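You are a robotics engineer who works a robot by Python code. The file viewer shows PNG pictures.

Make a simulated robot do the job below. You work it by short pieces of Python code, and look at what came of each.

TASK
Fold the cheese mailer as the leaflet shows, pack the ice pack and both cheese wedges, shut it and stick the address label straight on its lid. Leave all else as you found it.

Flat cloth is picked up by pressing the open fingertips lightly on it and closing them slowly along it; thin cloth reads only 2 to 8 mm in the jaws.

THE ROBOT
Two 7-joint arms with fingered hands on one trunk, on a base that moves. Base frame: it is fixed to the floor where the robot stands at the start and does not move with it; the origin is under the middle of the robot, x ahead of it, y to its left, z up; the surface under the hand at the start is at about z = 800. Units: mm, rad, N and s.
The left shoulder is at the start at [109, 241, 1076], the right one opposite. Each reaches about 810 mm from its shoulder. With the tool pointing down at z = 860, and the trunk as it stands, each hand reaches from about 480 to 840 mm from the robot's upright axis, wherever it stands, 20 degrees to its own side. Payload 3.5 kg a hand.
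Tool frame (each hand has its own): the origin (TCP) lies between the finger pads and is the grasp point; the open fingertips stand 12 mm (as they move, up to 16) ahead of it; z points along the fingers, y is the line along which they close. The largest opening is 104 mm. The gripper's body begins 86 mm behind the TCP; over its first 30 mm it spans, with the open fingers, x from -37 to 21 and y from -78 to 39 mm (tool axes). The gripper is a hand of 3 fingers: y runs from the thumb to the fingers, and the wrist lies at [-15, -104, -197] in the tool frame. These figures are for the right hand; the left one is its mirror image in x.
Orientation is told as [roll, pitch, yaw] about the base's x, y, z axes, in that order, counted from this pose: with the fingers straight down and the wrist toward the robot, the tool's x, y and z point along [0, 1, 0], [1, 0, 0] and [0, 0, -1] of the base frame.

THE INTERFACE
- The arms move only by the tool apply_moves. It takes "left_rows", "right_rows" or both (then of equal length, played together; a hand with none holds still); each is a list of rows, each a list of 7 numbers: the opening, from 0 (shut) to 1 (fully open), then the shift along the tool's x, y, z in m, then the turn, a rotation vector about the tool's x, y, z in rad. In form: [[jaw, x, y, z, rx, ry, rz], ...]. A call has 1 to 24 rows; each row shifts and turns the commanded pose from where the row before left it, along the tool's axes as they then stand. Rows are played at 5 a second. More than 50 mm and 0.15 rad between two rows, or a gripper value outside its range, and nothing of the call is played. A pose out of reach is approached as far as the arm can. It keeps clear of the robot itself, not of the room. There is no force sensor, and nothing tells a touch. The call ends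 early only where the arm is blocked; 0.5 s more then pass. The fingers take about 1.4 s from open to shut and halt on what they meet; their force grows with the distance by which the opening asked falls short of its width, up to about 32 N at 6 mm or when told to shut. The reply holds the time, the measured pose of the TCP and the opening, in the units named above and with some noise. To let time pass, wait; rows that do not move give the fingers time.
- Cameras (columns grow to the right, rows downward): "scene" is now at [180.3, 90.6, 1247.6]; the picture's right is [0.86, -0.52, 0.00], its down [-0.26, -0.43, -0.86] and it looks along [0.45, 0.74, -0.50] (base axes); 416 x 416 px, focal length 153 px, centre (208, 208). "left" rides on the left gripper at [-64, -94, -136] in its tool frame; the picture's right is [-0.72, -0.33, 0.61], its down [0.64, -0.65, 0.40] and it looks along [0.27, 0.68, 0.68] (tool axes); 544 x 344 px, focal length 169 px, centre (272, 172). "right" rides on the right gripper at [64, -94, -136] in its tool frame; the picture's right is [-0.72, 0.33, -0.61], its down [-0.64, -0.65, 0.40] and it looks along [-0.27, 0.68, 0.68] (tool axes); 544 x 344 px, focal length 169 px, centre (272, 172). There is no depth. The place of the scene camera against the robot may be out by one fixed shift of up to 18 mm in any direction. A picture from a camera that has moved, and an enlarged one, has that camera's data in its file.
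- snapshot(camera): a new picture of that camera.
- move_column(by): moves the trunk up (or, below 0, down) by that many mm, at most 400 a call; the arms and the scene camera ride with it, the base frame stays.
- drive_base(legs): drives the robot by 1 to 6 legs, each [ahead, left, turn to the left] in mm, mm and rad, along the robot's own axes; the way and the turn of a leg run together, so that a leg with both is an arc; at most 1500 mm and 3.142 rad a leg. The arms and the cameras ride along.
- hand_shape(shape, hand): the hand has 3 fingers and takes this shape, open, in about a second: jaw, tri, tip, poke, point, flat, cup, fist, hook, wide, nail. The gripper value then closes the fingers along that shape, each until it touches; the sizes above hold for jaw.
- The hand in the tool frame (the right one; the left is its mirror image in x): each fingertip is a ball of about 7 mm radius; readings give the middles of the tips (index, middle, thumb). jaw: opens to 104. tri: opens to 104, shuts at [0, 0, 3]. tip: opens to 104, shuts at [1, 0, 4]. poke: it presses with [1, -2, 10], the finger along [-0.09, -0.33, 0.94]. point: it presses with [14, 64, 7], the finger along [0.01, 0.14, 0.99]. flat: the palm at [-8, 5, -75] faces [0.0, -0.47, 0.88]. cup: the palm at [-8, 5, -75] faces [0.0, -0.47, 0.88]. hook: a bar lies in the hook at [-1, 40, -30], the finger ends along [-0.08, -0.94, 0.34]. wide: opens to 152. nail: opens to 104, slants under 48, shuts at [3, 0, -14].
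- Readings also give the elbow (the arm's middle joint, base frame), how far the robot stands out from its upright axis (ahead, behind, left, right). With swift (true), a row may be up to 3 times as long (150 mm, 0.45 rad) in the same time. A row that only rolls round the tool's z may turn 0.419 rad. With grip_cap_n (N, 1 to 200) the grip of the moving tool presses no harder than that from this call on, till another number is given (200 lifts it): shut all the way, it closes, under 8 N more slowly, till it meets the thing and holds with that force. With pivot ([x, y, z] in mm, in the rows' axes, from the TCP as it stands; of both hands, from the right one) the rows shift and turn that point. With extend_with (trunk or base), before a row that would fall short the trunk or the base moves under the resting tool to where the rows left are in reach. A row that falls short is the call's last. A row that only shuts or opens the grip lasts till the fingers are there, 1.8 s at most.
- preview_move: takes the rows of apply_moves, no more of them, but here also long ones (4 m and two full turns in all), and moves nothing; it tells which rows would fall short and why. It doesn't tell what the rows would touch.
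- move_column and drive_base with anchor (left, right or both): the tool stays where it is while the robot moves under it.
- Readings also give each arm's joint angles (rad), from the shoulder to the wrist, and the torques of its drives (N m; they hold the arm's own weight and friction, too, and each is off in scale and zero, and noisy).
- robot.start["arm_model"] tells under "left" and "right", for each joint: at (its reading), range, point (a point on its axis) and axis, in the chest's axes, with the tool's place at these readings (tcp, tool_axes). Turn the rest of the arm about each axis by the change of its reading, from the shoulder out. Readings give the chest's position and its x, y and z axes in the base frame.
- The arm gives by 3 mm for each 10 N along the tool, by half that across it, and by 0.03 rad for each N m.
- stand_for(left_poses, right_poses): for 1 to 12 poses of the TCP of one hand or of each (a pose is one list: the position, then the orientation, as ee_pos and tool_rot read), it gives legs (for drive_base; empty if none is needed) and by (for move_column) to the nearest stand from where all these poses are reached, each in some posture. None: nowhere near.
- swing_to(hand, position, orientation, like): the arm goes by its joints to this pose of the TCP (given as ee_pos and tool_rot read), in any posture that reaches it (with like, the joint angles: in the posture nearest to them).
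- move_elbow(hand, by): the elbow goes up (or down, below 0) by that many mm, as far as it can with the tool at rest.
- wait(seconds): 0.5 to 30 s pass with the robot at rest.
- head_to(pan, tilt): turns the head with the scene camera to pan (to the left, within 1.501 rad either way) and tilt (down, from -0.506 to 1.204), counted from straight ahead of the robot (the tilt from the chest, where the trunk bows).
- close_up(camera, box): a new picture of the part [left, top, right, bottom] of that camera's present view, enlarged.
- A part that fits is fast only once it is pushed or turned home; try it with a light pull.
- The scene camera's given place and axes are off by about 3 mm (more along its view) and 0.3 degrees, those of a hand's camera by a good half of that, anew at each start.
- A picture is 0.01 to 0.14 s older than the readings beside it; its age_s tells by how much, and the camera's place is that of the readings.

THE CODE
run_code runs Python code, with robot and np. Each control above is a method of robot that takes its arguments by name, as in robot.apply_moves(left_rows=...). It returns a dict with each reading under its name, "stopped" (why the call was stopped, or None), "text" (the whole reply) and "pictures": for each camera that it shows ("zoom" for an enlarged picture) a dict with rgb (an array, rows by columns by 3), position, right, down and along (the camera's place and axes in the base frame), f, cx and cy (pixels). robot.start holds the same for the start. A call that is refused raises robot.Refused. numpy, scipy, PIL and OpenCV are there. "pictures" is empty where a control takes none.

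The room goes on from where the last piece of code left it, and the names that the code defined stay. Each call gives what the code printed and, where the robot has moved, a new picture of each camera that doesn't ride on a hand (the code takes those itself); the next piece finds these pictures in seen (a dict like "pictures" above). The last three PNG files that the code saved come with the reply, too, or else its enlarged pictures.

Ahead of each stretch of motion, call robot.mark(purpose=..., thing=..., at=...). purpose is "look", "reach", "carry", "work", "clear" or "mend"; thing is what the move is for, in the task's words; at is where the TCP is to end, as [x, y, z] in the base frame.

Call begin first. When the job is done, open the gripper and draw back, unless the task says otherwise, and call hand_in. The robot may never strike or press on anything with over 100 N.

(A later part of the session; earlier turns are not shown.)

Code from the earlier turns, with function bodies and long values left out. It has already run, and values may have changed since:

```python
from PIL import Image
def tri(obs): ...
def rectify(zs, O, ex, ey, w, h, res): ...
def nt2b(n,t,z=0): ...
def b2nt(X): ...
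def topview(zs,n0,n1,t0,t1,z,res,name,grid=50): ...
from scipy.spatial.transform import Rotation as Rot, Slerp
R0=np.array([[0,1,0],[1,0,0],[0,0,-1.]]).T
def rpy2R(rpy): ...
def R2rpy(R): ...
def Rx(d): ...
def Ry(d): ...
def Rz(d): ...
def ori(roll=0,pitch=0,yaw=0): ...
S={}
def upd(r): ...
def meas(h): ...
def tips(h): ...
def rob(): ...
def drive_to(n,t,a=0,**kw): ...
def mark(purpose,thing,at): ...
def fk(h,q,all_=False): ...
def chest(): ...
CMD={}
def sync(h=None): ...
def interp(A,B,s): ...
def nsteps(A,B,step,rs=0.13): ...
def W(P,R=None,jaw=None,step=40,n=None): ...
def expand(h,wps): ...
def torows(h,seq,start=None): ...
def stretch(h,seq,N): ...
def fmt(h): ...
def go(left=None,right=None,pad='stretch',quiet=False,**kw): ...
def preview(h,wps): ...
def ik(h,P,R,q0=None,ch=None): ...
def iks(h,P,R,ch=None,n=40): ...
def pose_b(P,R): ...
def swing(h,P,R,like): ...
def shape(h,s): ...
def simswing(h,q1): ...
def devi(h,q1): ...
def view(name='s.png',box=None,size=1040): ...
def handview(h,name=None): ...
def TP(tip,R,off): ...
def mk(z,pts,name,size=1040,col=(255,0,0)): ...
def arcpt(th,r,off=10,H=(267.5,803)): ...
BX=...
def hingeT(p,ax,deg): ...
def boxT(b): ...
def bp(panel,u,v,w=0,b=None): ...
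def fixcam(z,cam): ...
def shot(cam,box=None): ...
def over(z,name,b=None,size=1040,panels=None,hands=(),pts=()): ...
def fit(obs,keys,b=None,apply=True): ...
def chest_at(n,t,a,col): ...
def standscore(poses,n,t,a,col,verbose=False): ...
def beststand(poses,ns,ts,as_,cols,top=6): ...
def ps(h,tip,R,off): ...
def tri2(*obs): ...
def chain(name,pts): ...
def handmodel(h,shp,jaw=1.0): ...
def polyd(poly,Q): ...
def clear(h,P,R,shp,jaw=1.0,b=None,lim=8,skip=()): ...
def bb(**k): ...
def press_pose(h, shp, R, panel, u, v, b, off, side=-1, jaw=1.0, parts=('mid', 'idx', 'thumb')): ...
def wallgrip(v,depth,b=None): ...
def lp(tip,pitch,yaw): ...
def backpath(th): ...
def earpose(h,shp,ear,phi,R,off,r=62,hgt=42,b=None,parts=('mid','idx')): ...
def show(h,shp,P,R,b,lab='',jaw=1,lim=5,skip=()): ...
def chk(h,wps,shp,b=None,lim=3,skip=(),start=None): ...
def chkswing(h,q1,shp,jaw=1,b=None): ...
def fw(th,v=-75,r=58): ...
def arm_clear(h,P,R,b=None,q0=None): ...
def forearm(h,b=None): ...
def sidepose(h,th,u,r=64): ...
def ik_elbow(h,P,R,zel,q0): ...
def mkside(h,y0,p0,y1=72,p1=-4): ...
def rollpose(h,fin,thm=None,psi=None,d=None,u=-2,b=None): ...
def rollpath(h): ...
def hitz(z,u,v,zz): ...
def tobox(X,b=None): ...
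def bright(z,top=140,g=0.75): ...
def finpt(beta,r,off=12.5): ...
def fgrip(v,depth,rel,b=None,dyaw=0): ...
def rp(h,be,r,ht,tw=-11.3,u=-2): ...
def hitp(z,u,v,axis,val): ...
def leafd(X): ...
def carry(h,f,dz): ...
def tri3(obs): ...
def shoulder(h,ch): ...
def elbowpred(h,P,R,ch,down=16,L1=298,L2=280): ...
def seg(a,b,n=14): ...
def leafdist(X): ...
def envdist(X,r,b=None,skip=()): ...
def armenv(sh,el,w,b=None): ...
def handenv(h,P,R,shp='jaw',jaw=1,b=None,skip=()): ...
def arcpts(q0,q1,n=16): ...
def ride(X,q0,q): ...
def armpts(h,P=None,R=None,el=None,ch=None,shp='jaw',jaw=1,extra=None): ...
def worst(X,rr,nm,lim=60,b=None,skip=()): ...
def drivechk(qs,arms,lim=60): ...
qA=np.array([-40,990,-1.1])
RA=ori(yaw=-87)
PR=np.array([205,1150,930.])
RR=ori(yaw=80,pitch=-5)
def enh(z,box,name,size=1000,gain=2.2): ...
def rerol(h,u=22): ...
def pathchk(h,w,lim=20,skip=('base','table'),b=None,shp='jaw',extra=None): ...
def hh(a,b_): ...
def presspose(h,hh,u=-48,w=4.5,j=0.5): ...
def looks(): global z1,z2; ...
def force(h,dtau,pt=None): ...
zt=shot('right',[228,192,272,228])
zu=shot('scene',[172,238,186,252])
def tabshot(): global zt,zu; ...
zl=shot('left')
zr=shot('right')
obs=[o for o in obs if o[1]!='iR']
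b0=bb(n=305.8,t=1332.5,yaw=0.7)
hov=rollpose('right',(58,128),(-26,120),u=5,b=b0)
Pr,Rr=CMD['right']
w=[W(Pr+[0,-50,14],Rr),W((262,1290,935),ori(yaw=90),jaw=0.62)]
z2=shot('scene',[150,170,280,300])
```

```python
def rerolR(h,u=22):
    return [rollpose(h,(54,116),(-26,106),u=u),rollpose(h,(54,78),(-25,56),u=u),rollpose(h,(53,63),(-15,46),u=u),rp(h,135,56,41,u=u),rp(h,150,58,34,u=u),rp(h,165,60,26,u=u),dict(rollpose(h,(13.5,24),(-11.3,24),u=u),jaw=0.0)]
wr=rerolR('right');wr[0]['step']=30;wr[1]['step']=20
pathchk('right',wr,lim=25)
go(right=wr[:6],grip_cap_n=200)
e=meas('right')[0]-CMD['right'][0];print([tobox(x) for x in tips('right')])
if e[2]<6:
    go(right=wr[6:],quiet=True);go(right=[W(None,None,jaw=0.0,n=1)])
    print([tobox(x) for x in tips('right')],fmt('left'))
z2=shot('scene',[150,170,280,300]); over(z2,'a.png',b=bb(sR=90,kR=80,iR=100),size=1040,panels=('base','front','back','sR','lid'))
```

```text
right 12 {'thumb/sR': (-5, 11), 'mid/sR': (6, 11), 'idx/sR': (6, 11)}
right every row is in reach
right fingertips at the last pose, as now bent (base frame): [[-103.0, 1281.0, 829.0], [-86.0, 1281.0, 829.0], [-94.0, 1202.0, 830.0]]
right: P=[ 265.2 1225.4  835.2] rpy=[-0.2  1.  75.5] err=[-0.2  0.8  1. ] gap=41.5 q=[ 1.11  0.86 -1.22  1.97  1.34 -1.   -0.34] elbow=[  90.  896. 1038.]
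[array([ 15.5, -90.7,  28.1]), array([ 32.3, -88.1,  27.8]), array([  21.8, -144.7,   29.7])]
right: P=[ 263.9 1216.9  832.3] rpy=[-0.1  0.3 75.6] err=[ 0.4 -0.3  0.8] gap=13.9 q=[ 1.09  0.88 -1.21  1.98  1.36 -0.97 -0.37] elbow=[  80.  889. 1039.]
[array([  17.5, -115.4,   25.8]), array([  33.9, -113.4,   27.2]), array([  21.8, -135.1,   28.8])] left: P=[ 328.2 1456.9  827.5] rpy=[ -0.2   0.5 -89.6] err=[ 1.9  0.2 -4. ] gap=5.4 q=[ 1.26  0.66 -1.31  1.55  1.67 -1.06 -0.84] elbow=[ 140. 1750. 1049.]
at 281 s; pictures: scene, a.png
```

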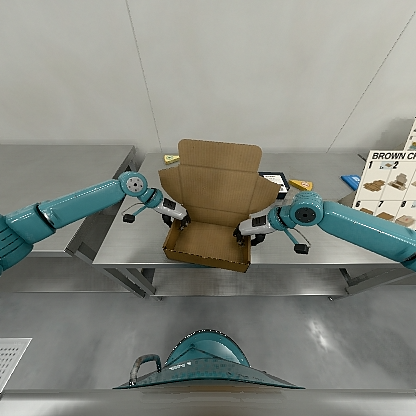

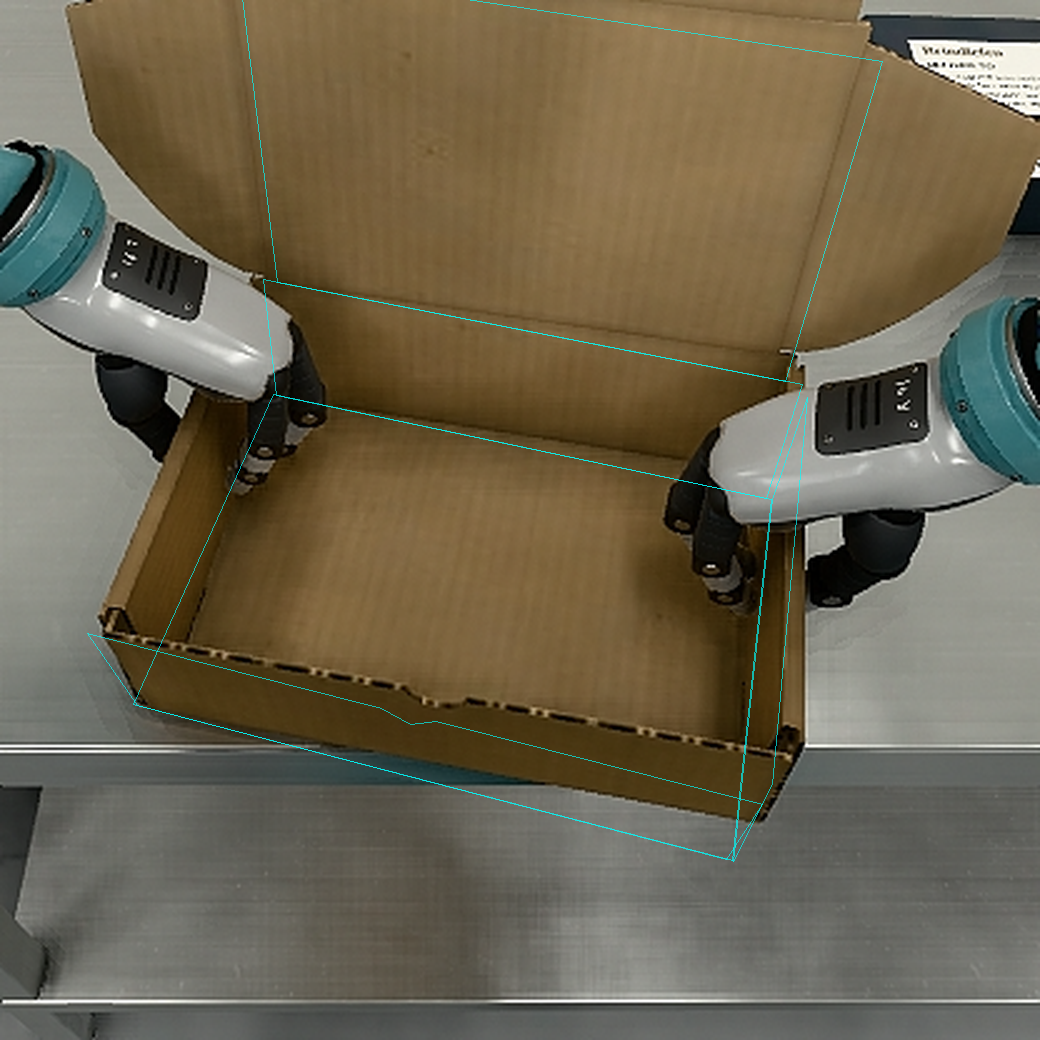

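```python
BX.update(sR=90,kR=80,iR=100)
obs=[(z2,'front',(-163,123),(107,631)),(z2,'front',(-163,-123),(792,757)),(z2,'base',(-85.5,123),(143,704)),(z2,'base',(-85.5,-123),(760,821)),(z2,'back',(163,-123),(795,352)),(z2,'back',(163,123),(252,275)),(z2,'dL',(294,186),(70,7)),(z2,'lid',(325,-116),(866,22))]
fit(obs,['n','t','yaw','front','back','lid'])
bt=bb(n=305,t=1333,yaw=0)
def carry2(h,f,dz):
    P,R=meas(h);L=tobox(P);b=bb(**{k:BX[k]+(bt[k]-BX[k])*f for k in('n','t','yaw')})
    y0=Rot.from_matrix(R@R0.T).as_euler('xyz',degrees=True)[2];y1=-90 if h=='left' else 90
    return W(bp('base',L[0],L[1],L[2]+dz,b),ori(yaw=y0+(y1-y0)*f),step=12)
wl=[carry2('left',.2,2),carry2('left',.8,2),carry2('left',1,0.5)];wr=[carry2('right',.2,2),carry2('right',.8,2),carry2('right',1,-0.5)]
print(tobox(meas('left')[0]),tobox(meas('right')[0]))
mark('mend','cheese mailer',wr[-1]['P'])
go(left=wl,right=wr);BX.update(n=305,t=1333,yaw=0)
z2=shot('scene',[160,190,270,300]); over(z2,'a.png',size=1040,panels=('base','front','back','lid'))
z3=shot('left',[195,45,305,135]); enh(z3,(0,0,544,344),'b.png',size=1088,gain=2);z3['k']=2
z1=shot('right',[239,45,349,135]); enh(z1,(0,0,544,344),'c.png',size=1088,gain=2);z1['k']=2
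```

```text
{'n': 282.6, 't': 1339.0, 'yaw': -10.7, 'front': 85.3, 'back': 84.9, 'lid': -0.9} resid mm [ 0.6  0.6 -1.3 -0.4  4.6  1.9 -4.5 -0.3 -0.7  0.1  1.2  0.5  0.1  0.1
  0.2 -0.1]
[ 22.9 124.3  24.5] [   4.3 -123.4   29.3]
left: P=[ 328.1 1456.5  827.5] rpy=[ -0.2   0.5 -89.9] err=[ 0.2 -0.8 -0.5] gap=4.8 q=[ 1.26  0.65 -1.31  1.53  1.67 -1.07 -0.86] elbow=[ 137. 1749. 1048.]
right: P=[ 308.8 1209.9  833.5] rpy=[ 0.  -0.2 90.1] err=[-0.5  0.3  1.7] gap=6.8 q=[ 1.16  0.75 -1.18  1.65  1.64 -1.13 -0.86] elbow=[ 113.  920. 1040.]
at 283 s; pictures: scene, a.png, b.png, c.png
```

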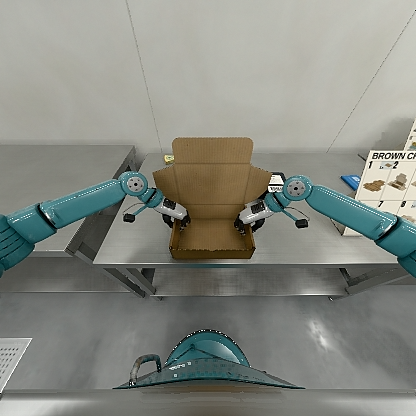

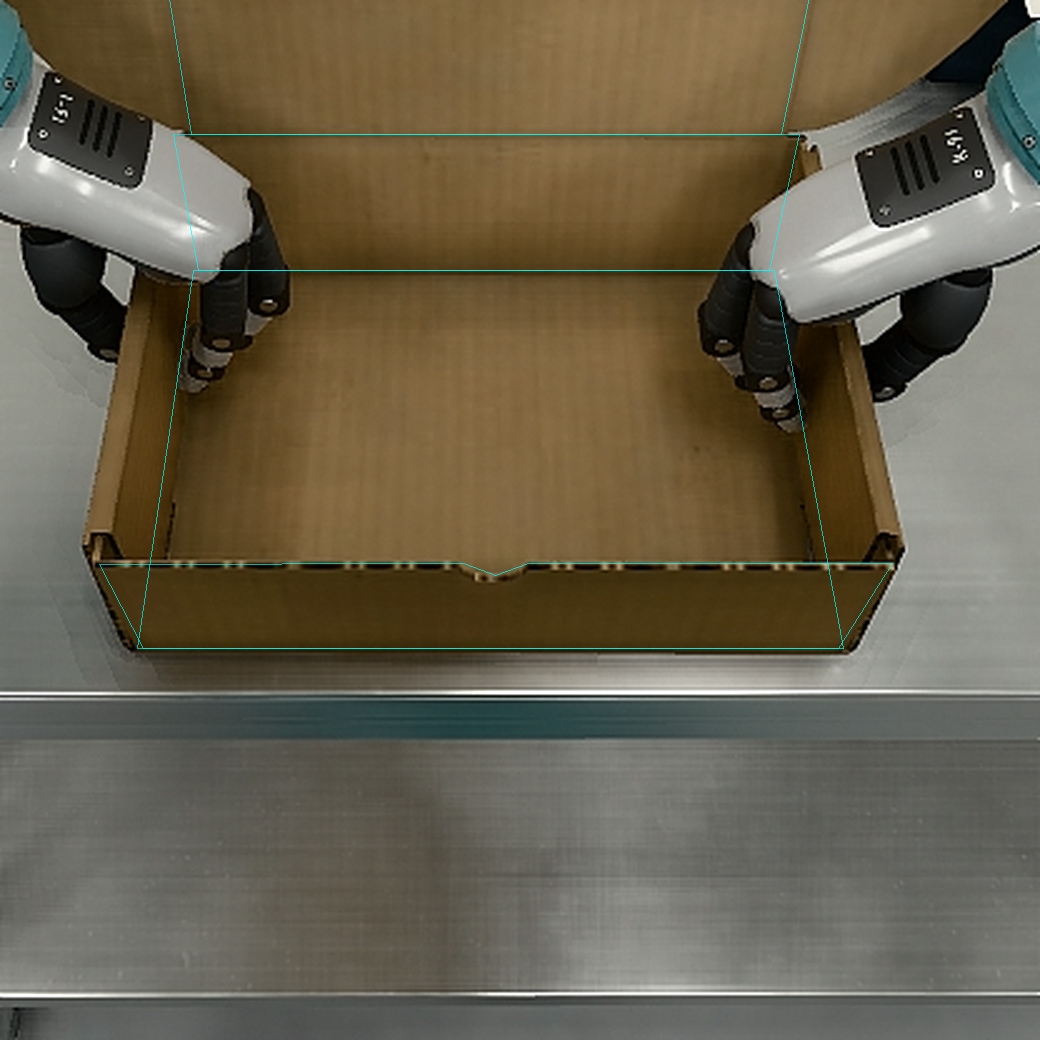

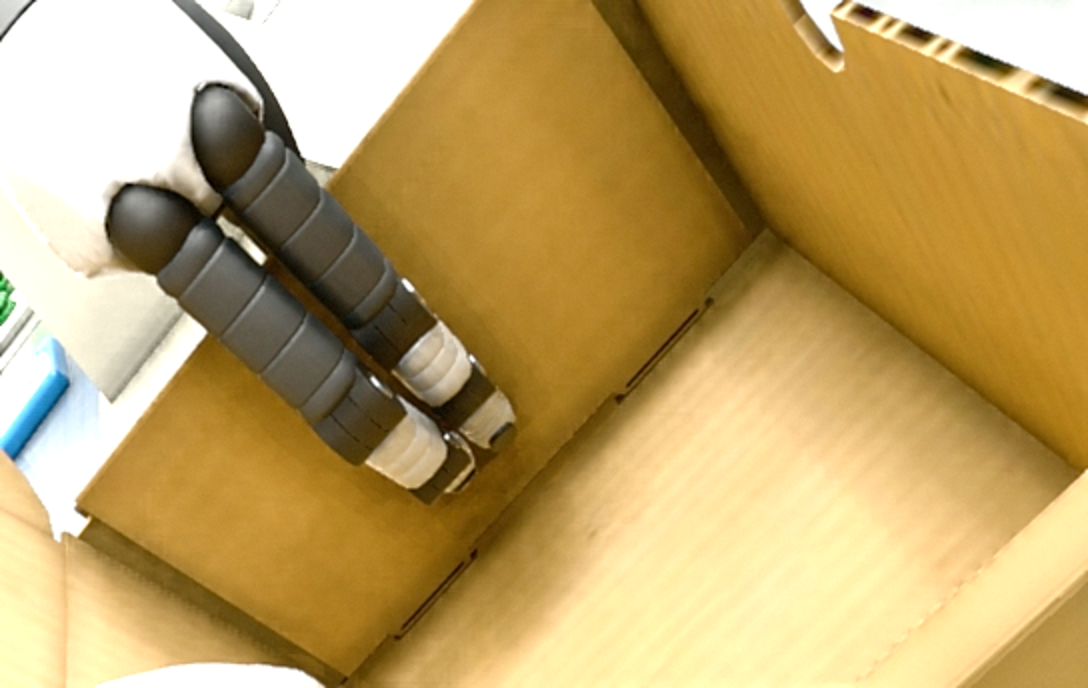

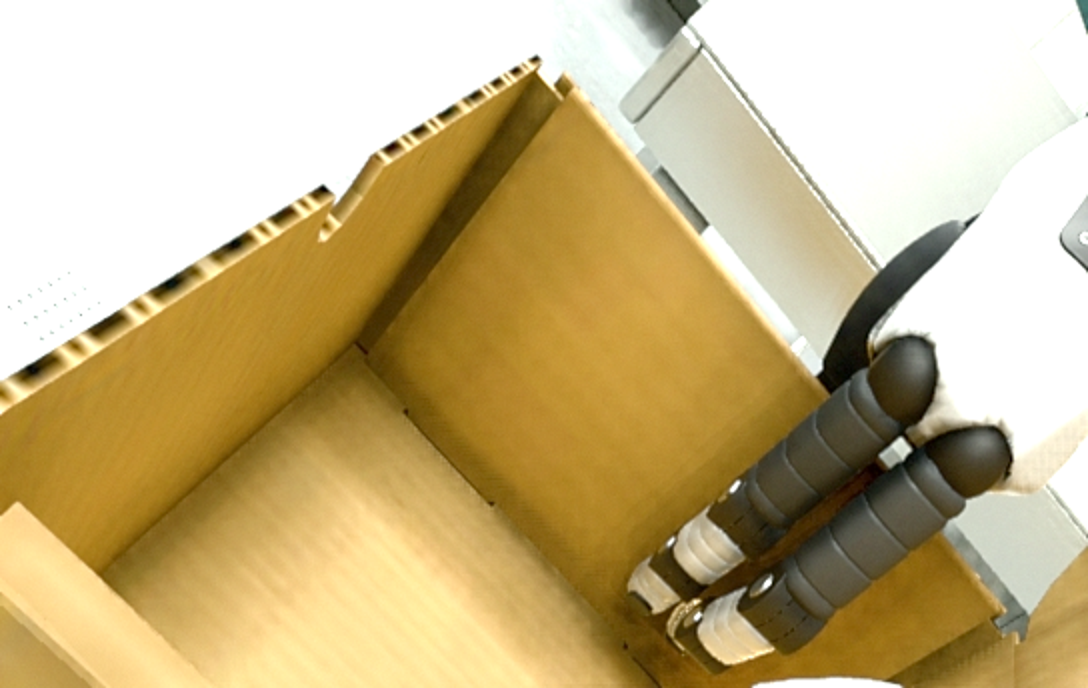

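```python
Pl,Rl=CMD['left']
mark('clear','left side wall of the cheese mailer',Pl+[0,0,70])
go(left=[W(None,None,jaw=0.5,n=1)],quiet=True)
pw0=presspose('left',94,u=-59)
wl=[W(Pl+[0,0,72],Rl,step=30),W((285,1400,925),ori(yaw=-90)),W(pw0['P']+[0,40,10],pw0['R']),pw0]
pathchk('left',wl,lim=14)
print([hh(armpts('left',w['P'],w['R'],jaw=0.5),armpts('right',jaw=0.05)) for w in wl+[presspose('left',78,u=-59)]])
mark('mend','top strip of the right side wall',pw0['P'])
go(left=wl)
go(right=[W(None,None,jaw=0.0,n=1)],grip_cap_n=11)
print([tobox(x) for x in tips('left')],[tobox(x) for x in tips('right')],S['left_joint torques']);tauL=np.array(S['left_joint torques'])
z1=shot('left',[229,135,329,215]); enh(z1,(0,0,544,344),'a.png',size=1088,gain=1.6);z1['k']=2
z2=shot('scene',[226,222,266,262]); enh(z2,(0,0,416,416),'b.png',size=1040,gain=1.6);z2['k']=2.5
z=shot('scene',[160,190,270,300]); over(z,'c.png',size=1040,panels=())
```

```text
left 12 {}
left every row is in reach
left fingertips at the last pose, as now bent (base frame): [[-120.0, 1228.0, 899.0], [-102.0, 1232.0, 899.0], [-132.0, 1293.0, 901.0]]
[(158, np.str_('idx'), np.str_('mid')), (106, np.str_('mid'), np.str_('idx')), (28, np.str_('mid'), np.str_('idx')), (28, np.str_('mid'), np.str_('palm')), (28, np.str_('mid'), np.str_('palm'))]
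left: P=[ 243.1 1244.1  901.6] rpy=[ -0.3   0.7 -90. ] err=[-0.1 -0.  -6.7] gap=49.6 q=[ 1.43  0.19 -1.41  1.68  1.37 -1.07 -0.14] elbow=[ 195. 1619. 1071.]
right: P=[ 307.4 1211.   833.5] rpy=[ 0.1 -0.2 90. ] err=[-1.9  1.4  1.7] gap=5.8 q=[ 1.16  0.75 -1.18  1.65  1.64 -1.13 -0.86] elbow=[ 112.  922. 1037.]
[array([ -68.3, -120.6,   94.1]), array([ -50.1, -121.5,   94. ]), array([-62.7, -54.3,  96.3])] [array([  -4. , -115.2,   26.3]), array([  13.1, -112.9,   26.8]), array([   2.6, -132.3,   28.4])] [9.14, -0.85, 4.87, 0.93, 0.2, 0.37, 0.02]
at 288 s; pictures: scene, a.png, b.png, c.png
```

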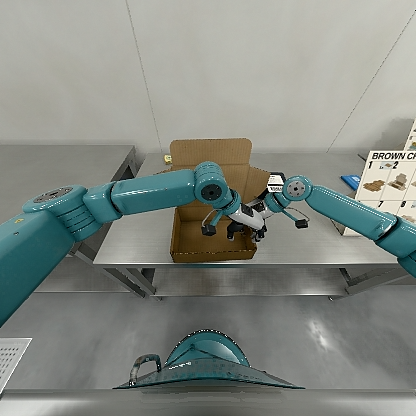

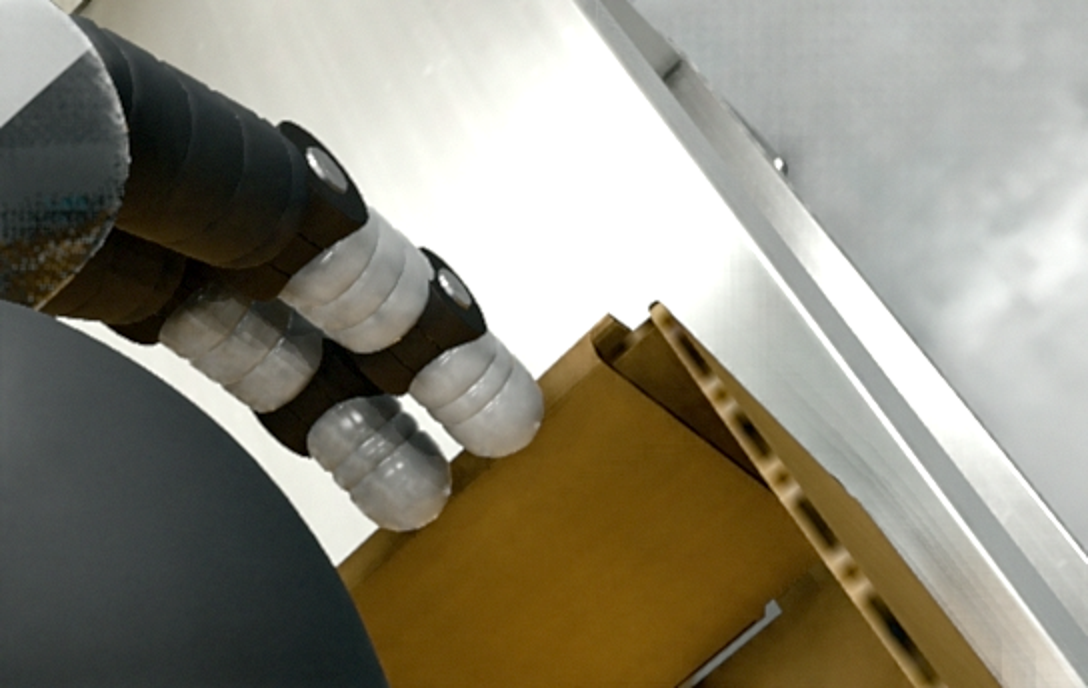

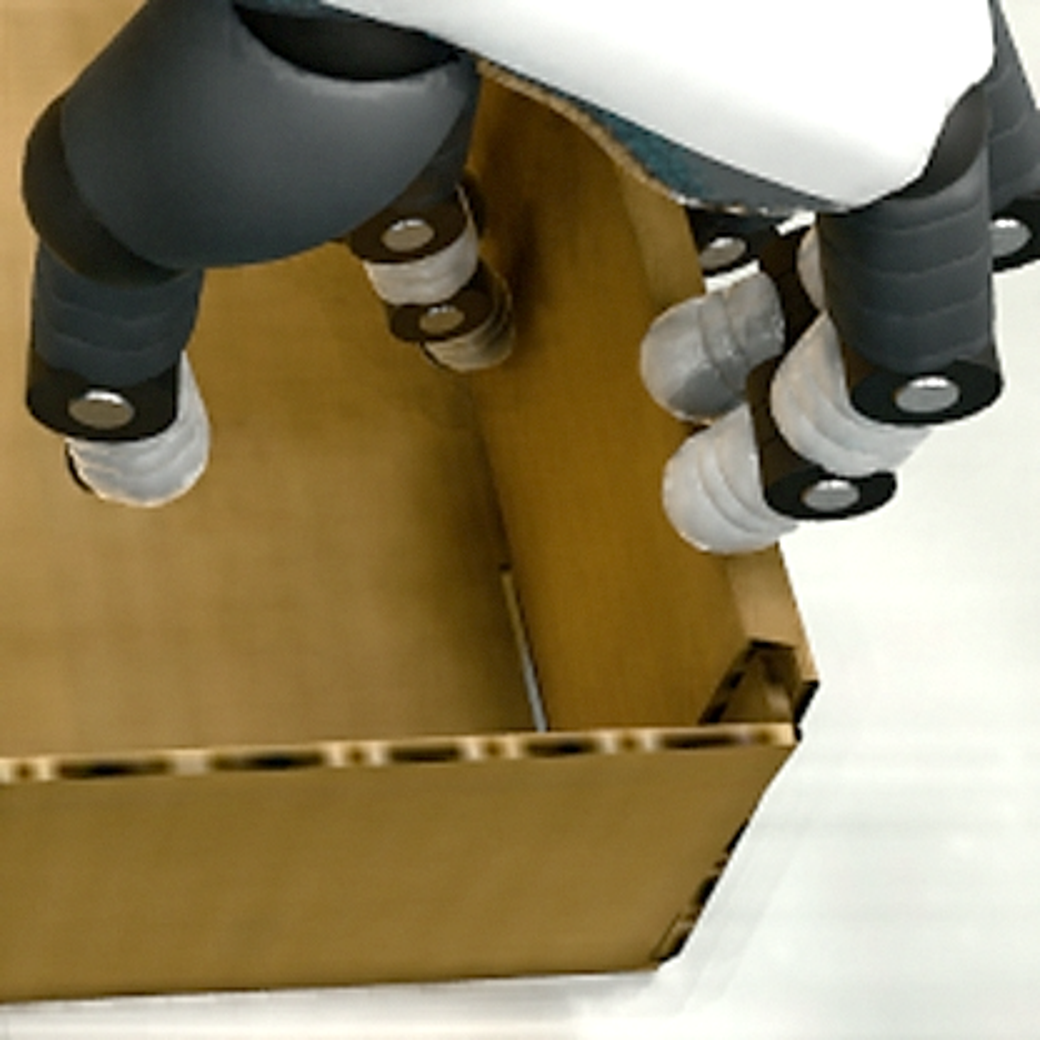

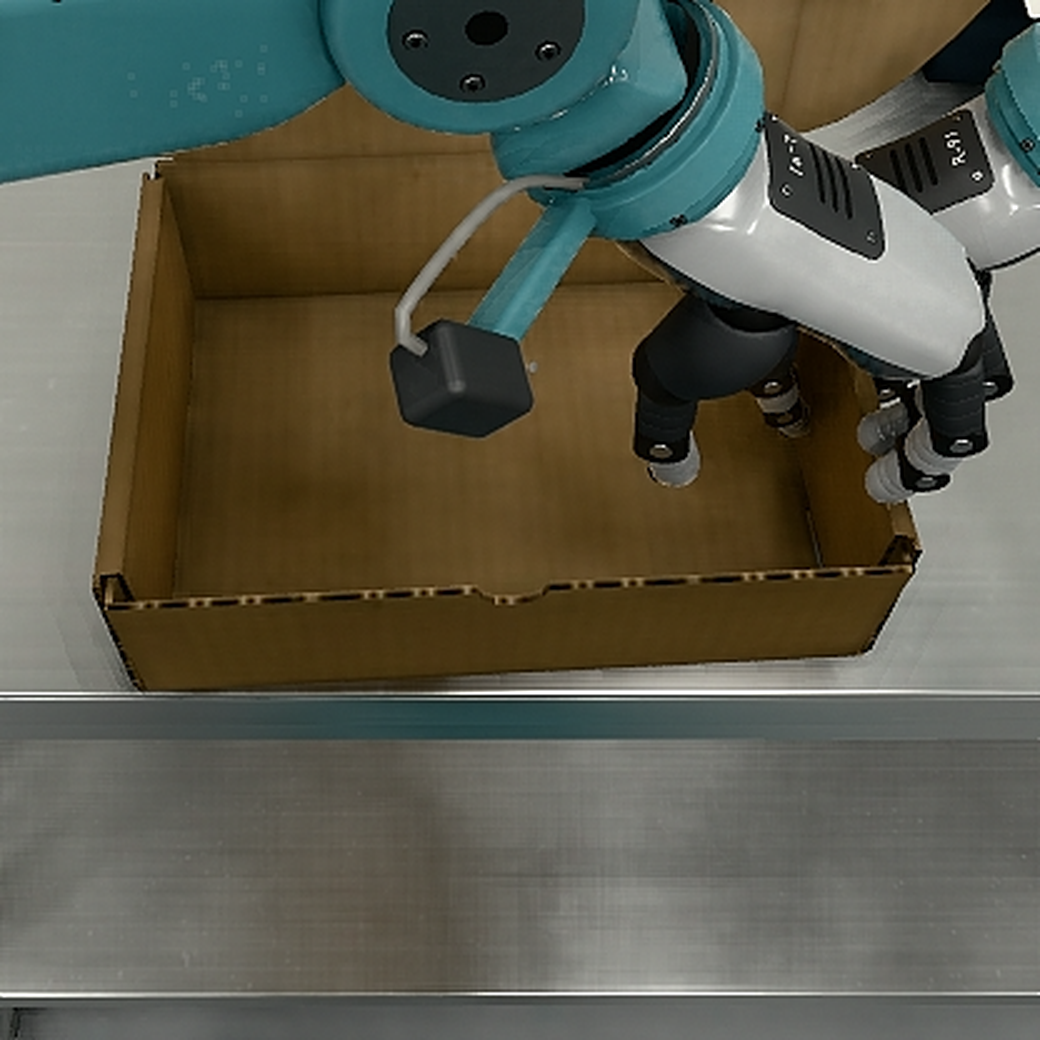

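```python
obs=[(z,'front',(-163,123),(106,605)),(z,'front',(-163,-123),(913,568)),(z,'base',(-85.5,123),(145,690)),(z,'base',(-85.5,-123),(866,653)),(z,'back',(163,123),(157,160))]
fit(obs,['n','t','yaw','front'])
for nm,ob in dict(idx=[(z2,727,488),(z1,493,408)],mid=[(z2,702,357),(z1,400,478)],apex=[(z2,752,642),(z1,592,340)],wall=[(z2,810,682),(z1,614,320)],stripout=[(z2,792,646),(z1,600,326)]).items():
    X,e=tri3(ob);print(nm,tobox(X),e)
print([tobox(x) for x in tips('left')])
print([tobox(hitz(z2,u,v,803+82)) for u,v in((752,642),(730,562),(655,300))],[tobox(hitz(z2,u,v,803+77.5)) for u,v in((818,682),(779,548),(700,260))])
```

```text
{'n': 297.7, 't': 1332.2, 'yaw': 3.0, 'front': 85.1} resid mm [ 1.5  0.5 -0.9 -0.2  2.7  0.4 -4.4  0.7  1.1  0.5]
idx [ -66.  -119.6   91.8] [1.5, 1.5]
mid [ -49.7 -120.2   93.8] [1.7, 1.7]
apex [ -82.5 -119.5   87.5] [2.0, 2.0]
wall [ -84.1 -127.8   78.8] [1.4, 1.4]
stripout [ -82.5 -124.7   83.9] [0.8, 0.8]
[array([ -67.2, -116.4,   94.1]), array([ -49.1, -118.3,   94. ]), array([-58.1, -50.5,  96.3])]
[array([ -81.8, -120.5,   82. ]), array([ -71.7, -120.5,   82. ]), array([ -36.6, -120.3,   82. ])] [array([ -84.9, -128.4,   77.5]), array([ -67.9, -128.3,   77.5]), array([ -28.5, -128.8,   77.5])]
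at 288 s; pictures: none, as the robot has not moved
```

```python
Pp,Rp=CMD['left'];Rp=ori(yaw=-87);ev=Rz(3)@np.array([0,1,0.])
ft=np.array(S['left_fingertips'])[:2].mean(0);Pp=Pp+CMD['left'][1]@ft-Rp@ft
go(left=[W(Pp-1.3*ev+[0,0,-2.5],Rp,n=2)],grip_cap_n=200)
print([tobox(x) for x in tips('left')],fmt('right'))
for d in(14,23,30):
    go(left=[W(Pp+ev*(-1.3+0.2*(d-3))+[0,0,-d],Rp,step=4)])
    T=tips('left');F=force('left',np.array(S['left_joint torques'])-tauL,T[:2].mean(0))[0];print(tobox(T[0]),tobox(T[1]),F,S['right_finger_gap'])
    if tobox(T[:2].mean(0))[2]<83 or abs(tobox(T[:2].mean(0))[1]+119)>5: break
def tabshotR():
    global zt,zu
    zt=shot('left',[254,160,322,228]);Image.fromarray(np.clip(zt['rgb']*1.9,0,255).astype(np.uint8)).resize((1088,688),Image.BICUBIC).save('a.png');zt['k']=2
    zu=shot('scene',[235,234,263,262]);Image.fromarray(np.clip(zu['rgb']*1.7,0,255).astype(np.uint8)).resize((832,832),Image.BICUBIC).save('b.png');zu['k']=2
tabshotR()
```

```text
left: P=[ 240.6 1242.4  900.8] rpy=[ -0.1   0.6 -87.3] err=[-1.  -0.3 -5. ] gap=49.6 q=[ 1.42  0.19 -1.42  1.7   1.32 -1.06 -0.06] elbow=[ 195. 1620. 1072.]
[array([ -68.2, -118.3,   93.2]), array([ -50. , -119.3,   93.2]), array([-62.3, -52.1,  95.4])] right: P=[ 307.5 1211.   833.6] rpy=[ 0.1 -0.2 90. ] err=[-1.8  1.4  1.8] gap=7.6 q=[ 1.16  0.75 -1.18  1.65  1.64 -1.13 -0.86] elbow=[ 112.  922. 1037.]
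left: P=[ 240.7 1242.6  897.4] rpy=[ -0.1  -0.7 -87.3] err=[-0.8 -2.3  3.1] gap=51.7 q=[ 1.41  0.21 -1.41  1.71  1.31 -1.04 -0.07] elbow=[ 196. 1619. 1068.]
[ -67.5 -119.5   90.6] [ -50.7 -120.1   90.6] [ -1.1   1.6 -10.7] 7.9
left: P=[ 242.1 1241.1  894.1] rpy=[ -0.2  -1.8 -87.1] err=[ 0.7 -5.6  8.8] gap=52.1 q=[ 1.4   0.22 -1.41  1.71  1.31 -1.02 -0.08] elbow=[ 193. 1624. 1063.]
[ -66.1 -121.1   87.9] [ -49.3 -121.7   87.9] [  0.2   1.8 -18.3] 7.6
left: P=[ 241.2 1242.2  893.4] rpy=[ -0.2  -3.2 -87.1] err=[-0.1 -5.9 15.1] gap=52.1 q=[ 1.38  0.23 -1.41  1.72  1.3  -1.   -0.09] elbow=[ 189. 1627. 1059.]
[ -66.9 -120.    88. ] [ -50.1 -120.6   88. ] [ -0.7   3.5 -25.8] 7.6
at 292 s; pictures: scene, a.png, b.png
```

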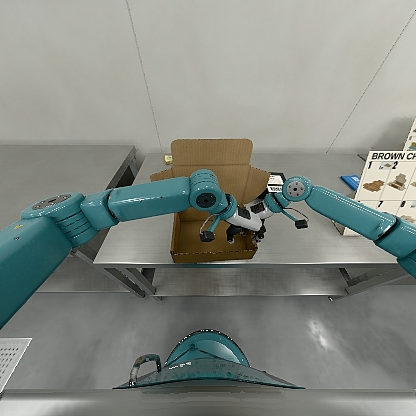

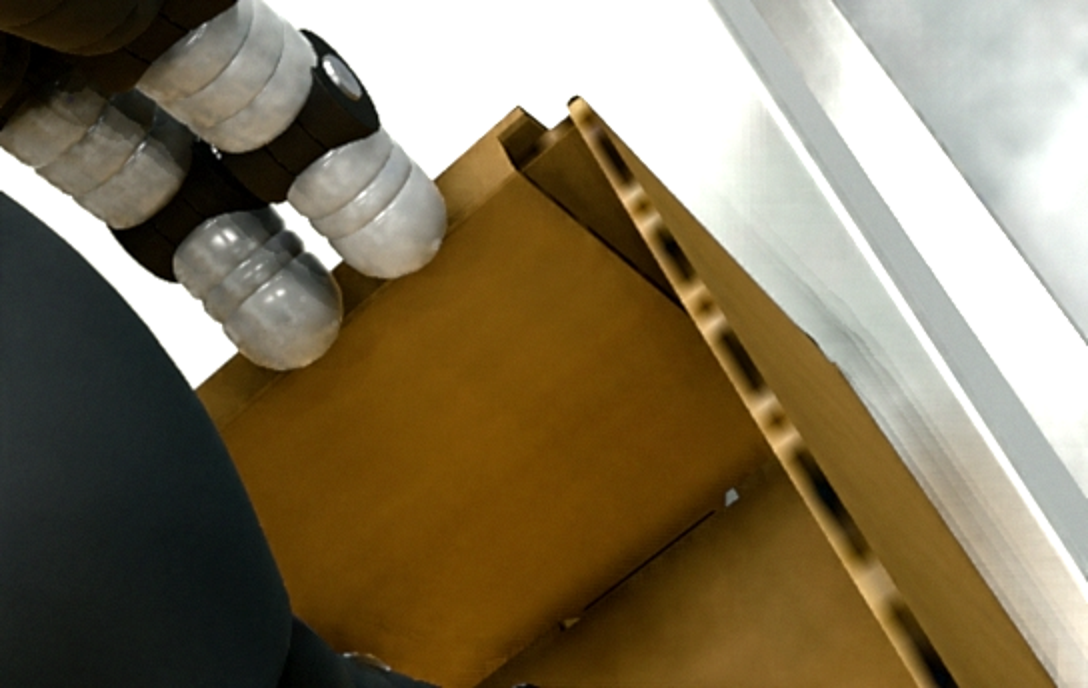

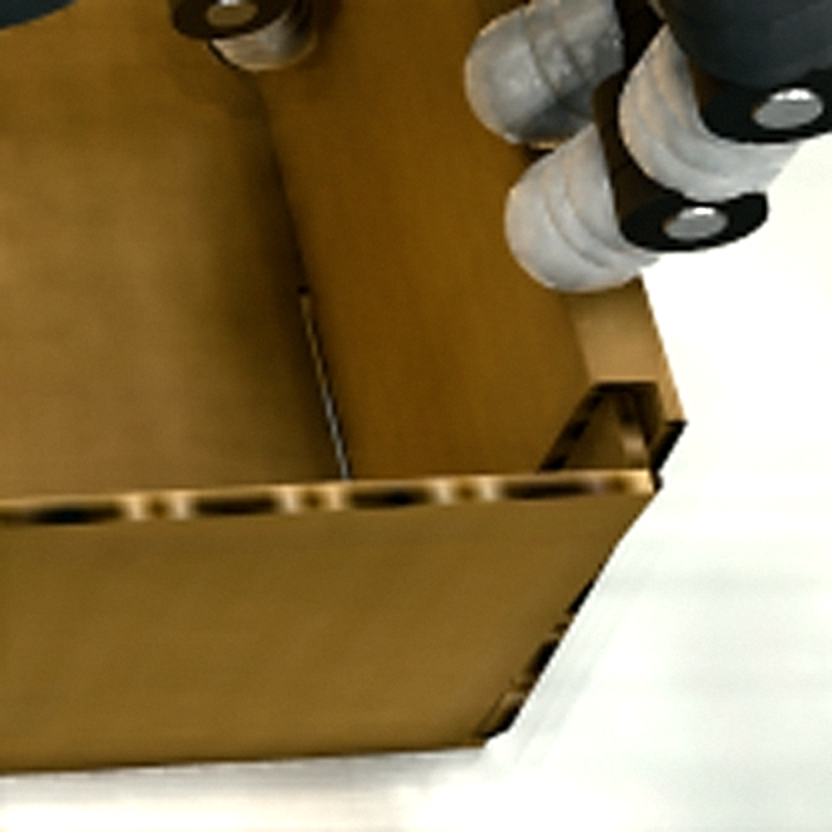

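```python
go(right=[W(None,None,jaw=0.0,n=2)],grip_cap_n=3)
print([tobox(x) for x in tips('left')],[tobox(x) for x in tips('right')])
tabshotR();Image.open('a.png').save('c.png')
mark('clear','right side wall of the cheese mailer',Pp+[0,0,14])
go(left=[W(Pp+ev*0+[0,0,-6],Rp,step=8),W(Pp+[0,0,14],Rp,step=12)])
tabshotR();print(fmt('right'))
```

```text
right: P=[ 306.  1212.1  833.7] rpy=[ 0.  -0.2 90.1] err=[-3.3  2.5  1.9] gap=9.0 q=[ 1.16  0.75 -1.18  1.65  1.64 -1.13 -0.86] elbow=[ 117.  921. 1039.]
[array([ -67. , -120.1,   87.4]), array([ -49.7, -121.5,   88.2]), array([-61.3, -52.5,  86.1])] [array([  -4. , -112.9,   26.7]), array([  13.1, -111.8,   27. ]), array([   1. , -134.3,   28.7])]
left: P=[ 240.5 1243.   918.6] rpy=[ -0.2   0.5 -87.3] err=[-1.  -0.9 -3.7] gap=52.4 q=[ 1.46  0.2  -1.4   1.72  1.35 -1.08 -0.05] elbow=[ 200. 1617. 1085.]
right: P=[ 307.8 1210.3  834.1] rpy=[ 0.  -0.2 90. ] err=[-1.5  0.7  2.3] gap=8.9 q=[ 1.16  0.75 -1.18  1.66  1.64 -1.13 -0.86] elbow=[ 115.  924. 1041.]
at 294 s; pictures: scene, c.png, a.png, b.png
```

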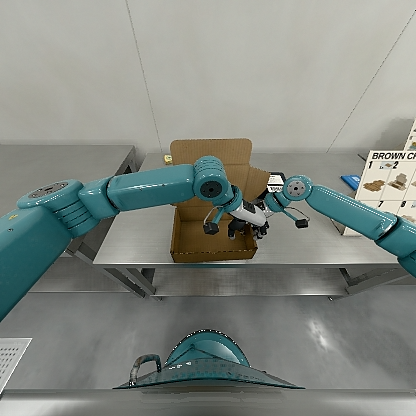

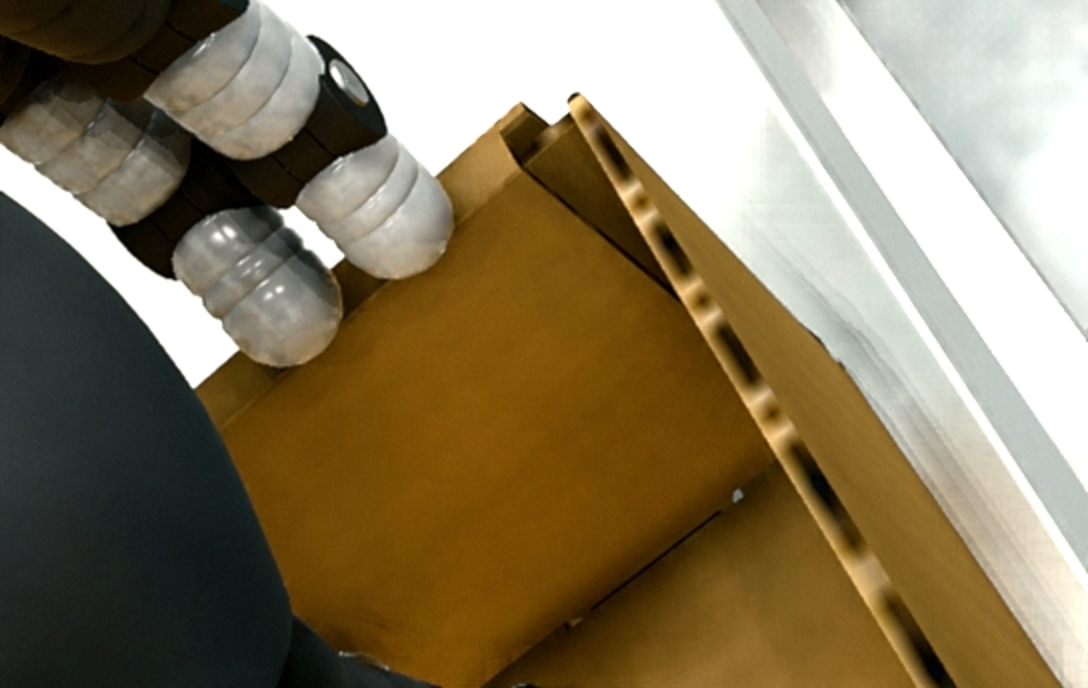

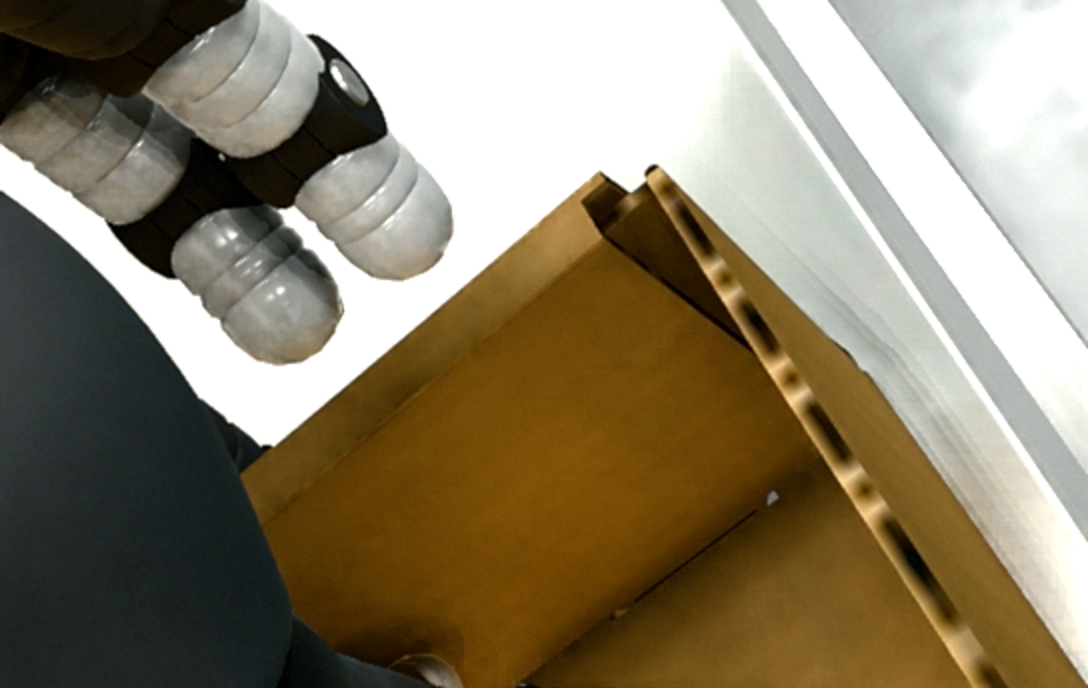

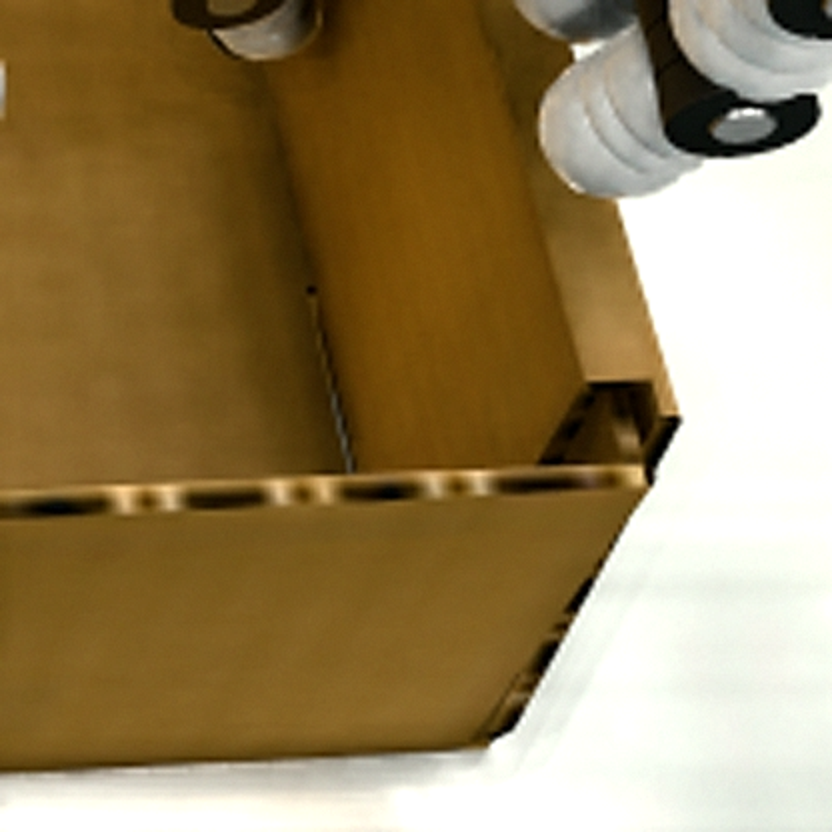

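```python
go(right=[W(None,None,jaw=0.35,n=1)],grip_cap_n=200)
print([tobox(x) for x in tips('right')])
tabshotR()
z=shot('scene',[160,190,270,300]); over(z,'c.png',size=1040,panels=())
```

```text
right: P=[ 307.8 1210.5  833.9] rpy=[ 0.  -0.2 90. ] err=[-1.5  0.9  2.1] gap=35.2 q=[ 1.16  0.75 -1.18  1.66  1.64 -1.13 -0.86] elbow=[ 115.  924. 1041.]
[array([ -0.9, -96.7,  27. ]), array([ 15.8, -98. ,  27.5]), array([   3.1, -147.9,   28.5])]
at 296 s; pictures: scene, a.png, b.png, c.png
```

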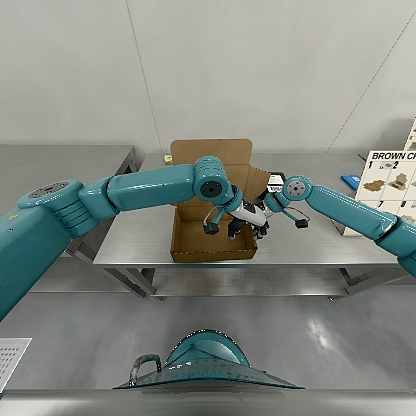

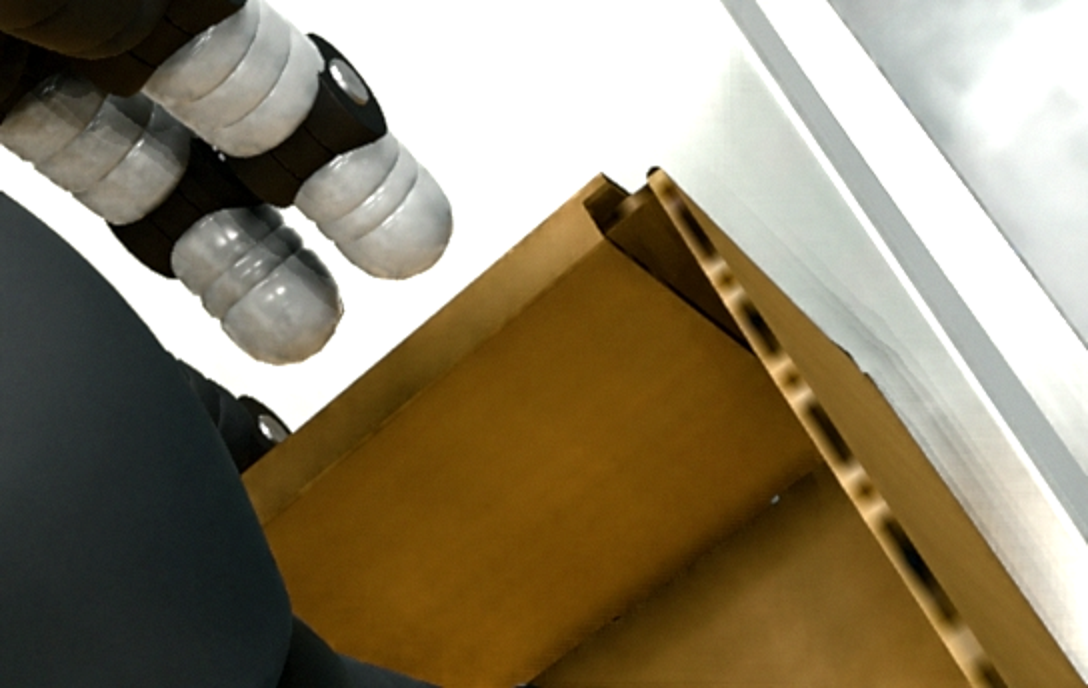

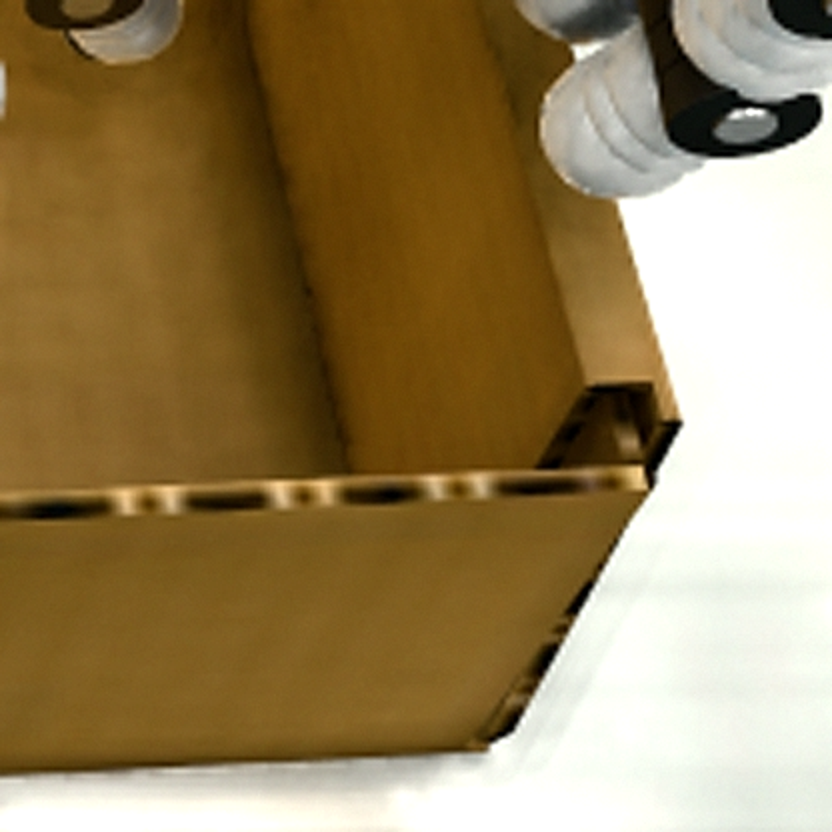

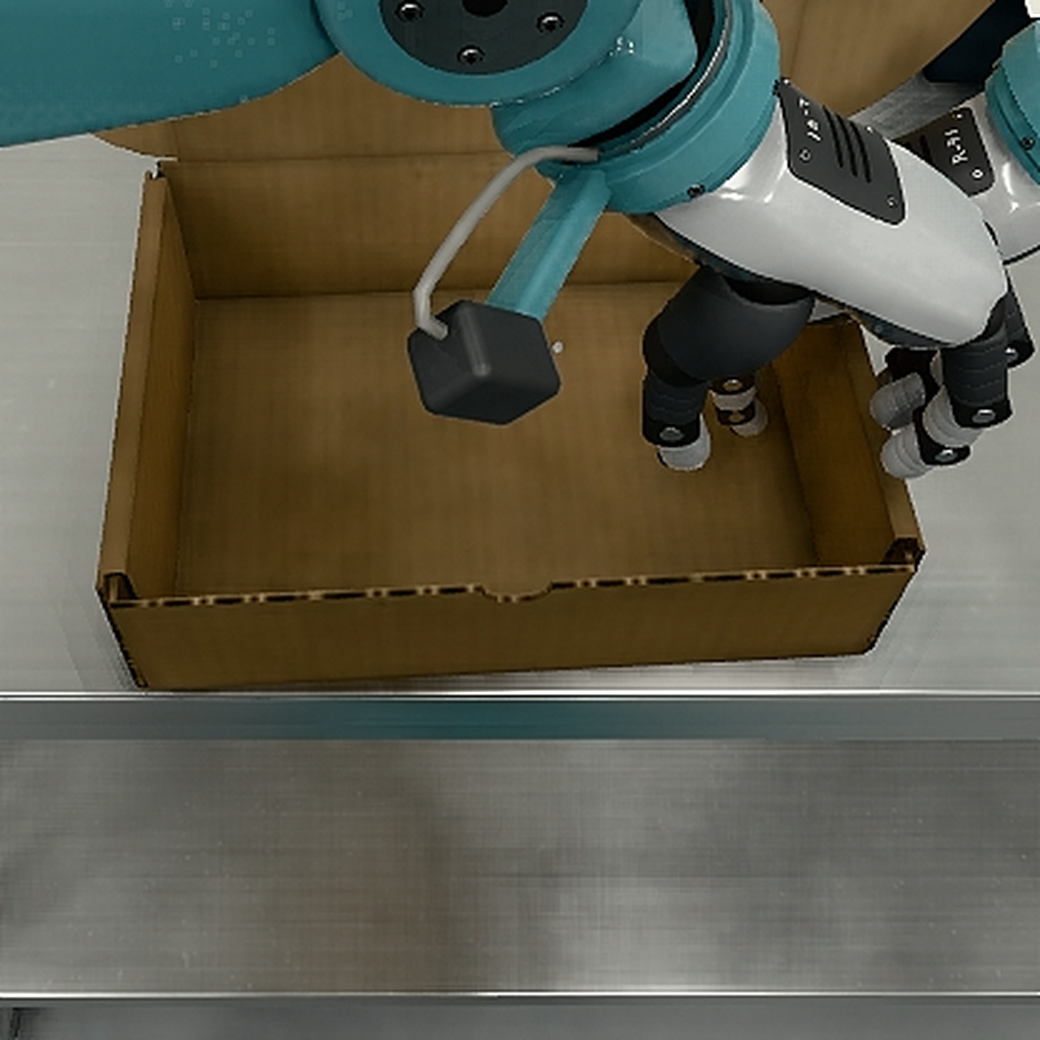

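```python
BX.update(sR=90,kR=90,iR=90,t=1331.5)
q0=rob();PA=np.array([607,640,1182.]);PL=ride(PA,qA,q0)[0];RL=Rz(np.degrees(q0[2]-qA[2]))@RA
Pr,Rr=CMD['right']
wl=[W((248,1400,960),ori(yaw=-80),step=48),W((280,1570,1040),ori(yaw=-58),jaw=0.8,step=48),W((360,1700,1130),ori(yaw=-38),jaw=1.0,step=48),W(PL,RL,jaw=1.0,step=48)]
wr=[W(Pr+[0,0,35],Rr,n=2),W(Pr+[0,0,72],Rr,n=2),W((270,1180,925),ori(yaw=85,pitch=-2),n=3),W(PR,RR,jaw=0.6,n=3)]
pathchk('left',wl,lim=30);pathchk('right',wr,lim=14)
mark('reach','ice pack',PL)
go(left=wl,right=wr,pad='hold')
drivechk([rob(),qA],{'L':armpts('left'),'R':armpts('right')})
z2=shot('scene',[150,130,290,270]); over(z2,'a.png',size=1120,panels=())
```

```text
left 15 {}
left every row is in reach
left fingertips at the last pose, as now bent (base frame): [[-52.0, 1803.0, 1177.0], [-49.0, 1819.0, 1177.0], [-117.0, 1818.0, 1179.0]]
right 10 {}
right every row is in reach
right fingertips at the last pose, as now bent (base frame): [[-141.0, 1185.0, 929.0], [-124.0, 1187.0, 929.0], [-129.0, 1135.0, 926.0]]
left: P=[ 437.7 1761.  1181.1] rpy=[  0.3   0.2 -24.4] err=[ 1.6 -4.4 -0.9] gap=103.9 q=[ 1.96  0.84 -1.06  0.94  1.48 -1.6  -0.32] elbow=[ 118. 1794. 1222.]
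right: P=[ 204.2 1151.8  930. ] rpy=[ 0.3 -4.9 80.1] err=[-0.8  1.8 -0. ] gap=60.5 q=[ 1.1   1.27 -1.02  2.24  1.78 -1.   -0.59] elbow=[  10.  827. 1104.]
max n -33.0
{'R:mid/front': (44, 0), 'R:mid/sR': (42, 0), 'R:idx/front': (43, 0), 'R:idx/sR': (44, 0), 'L:upper/tuck': (35, 10), 'L:fore/tuck': (56, 7)}
at 299 s; pictures: scene, a.png
```

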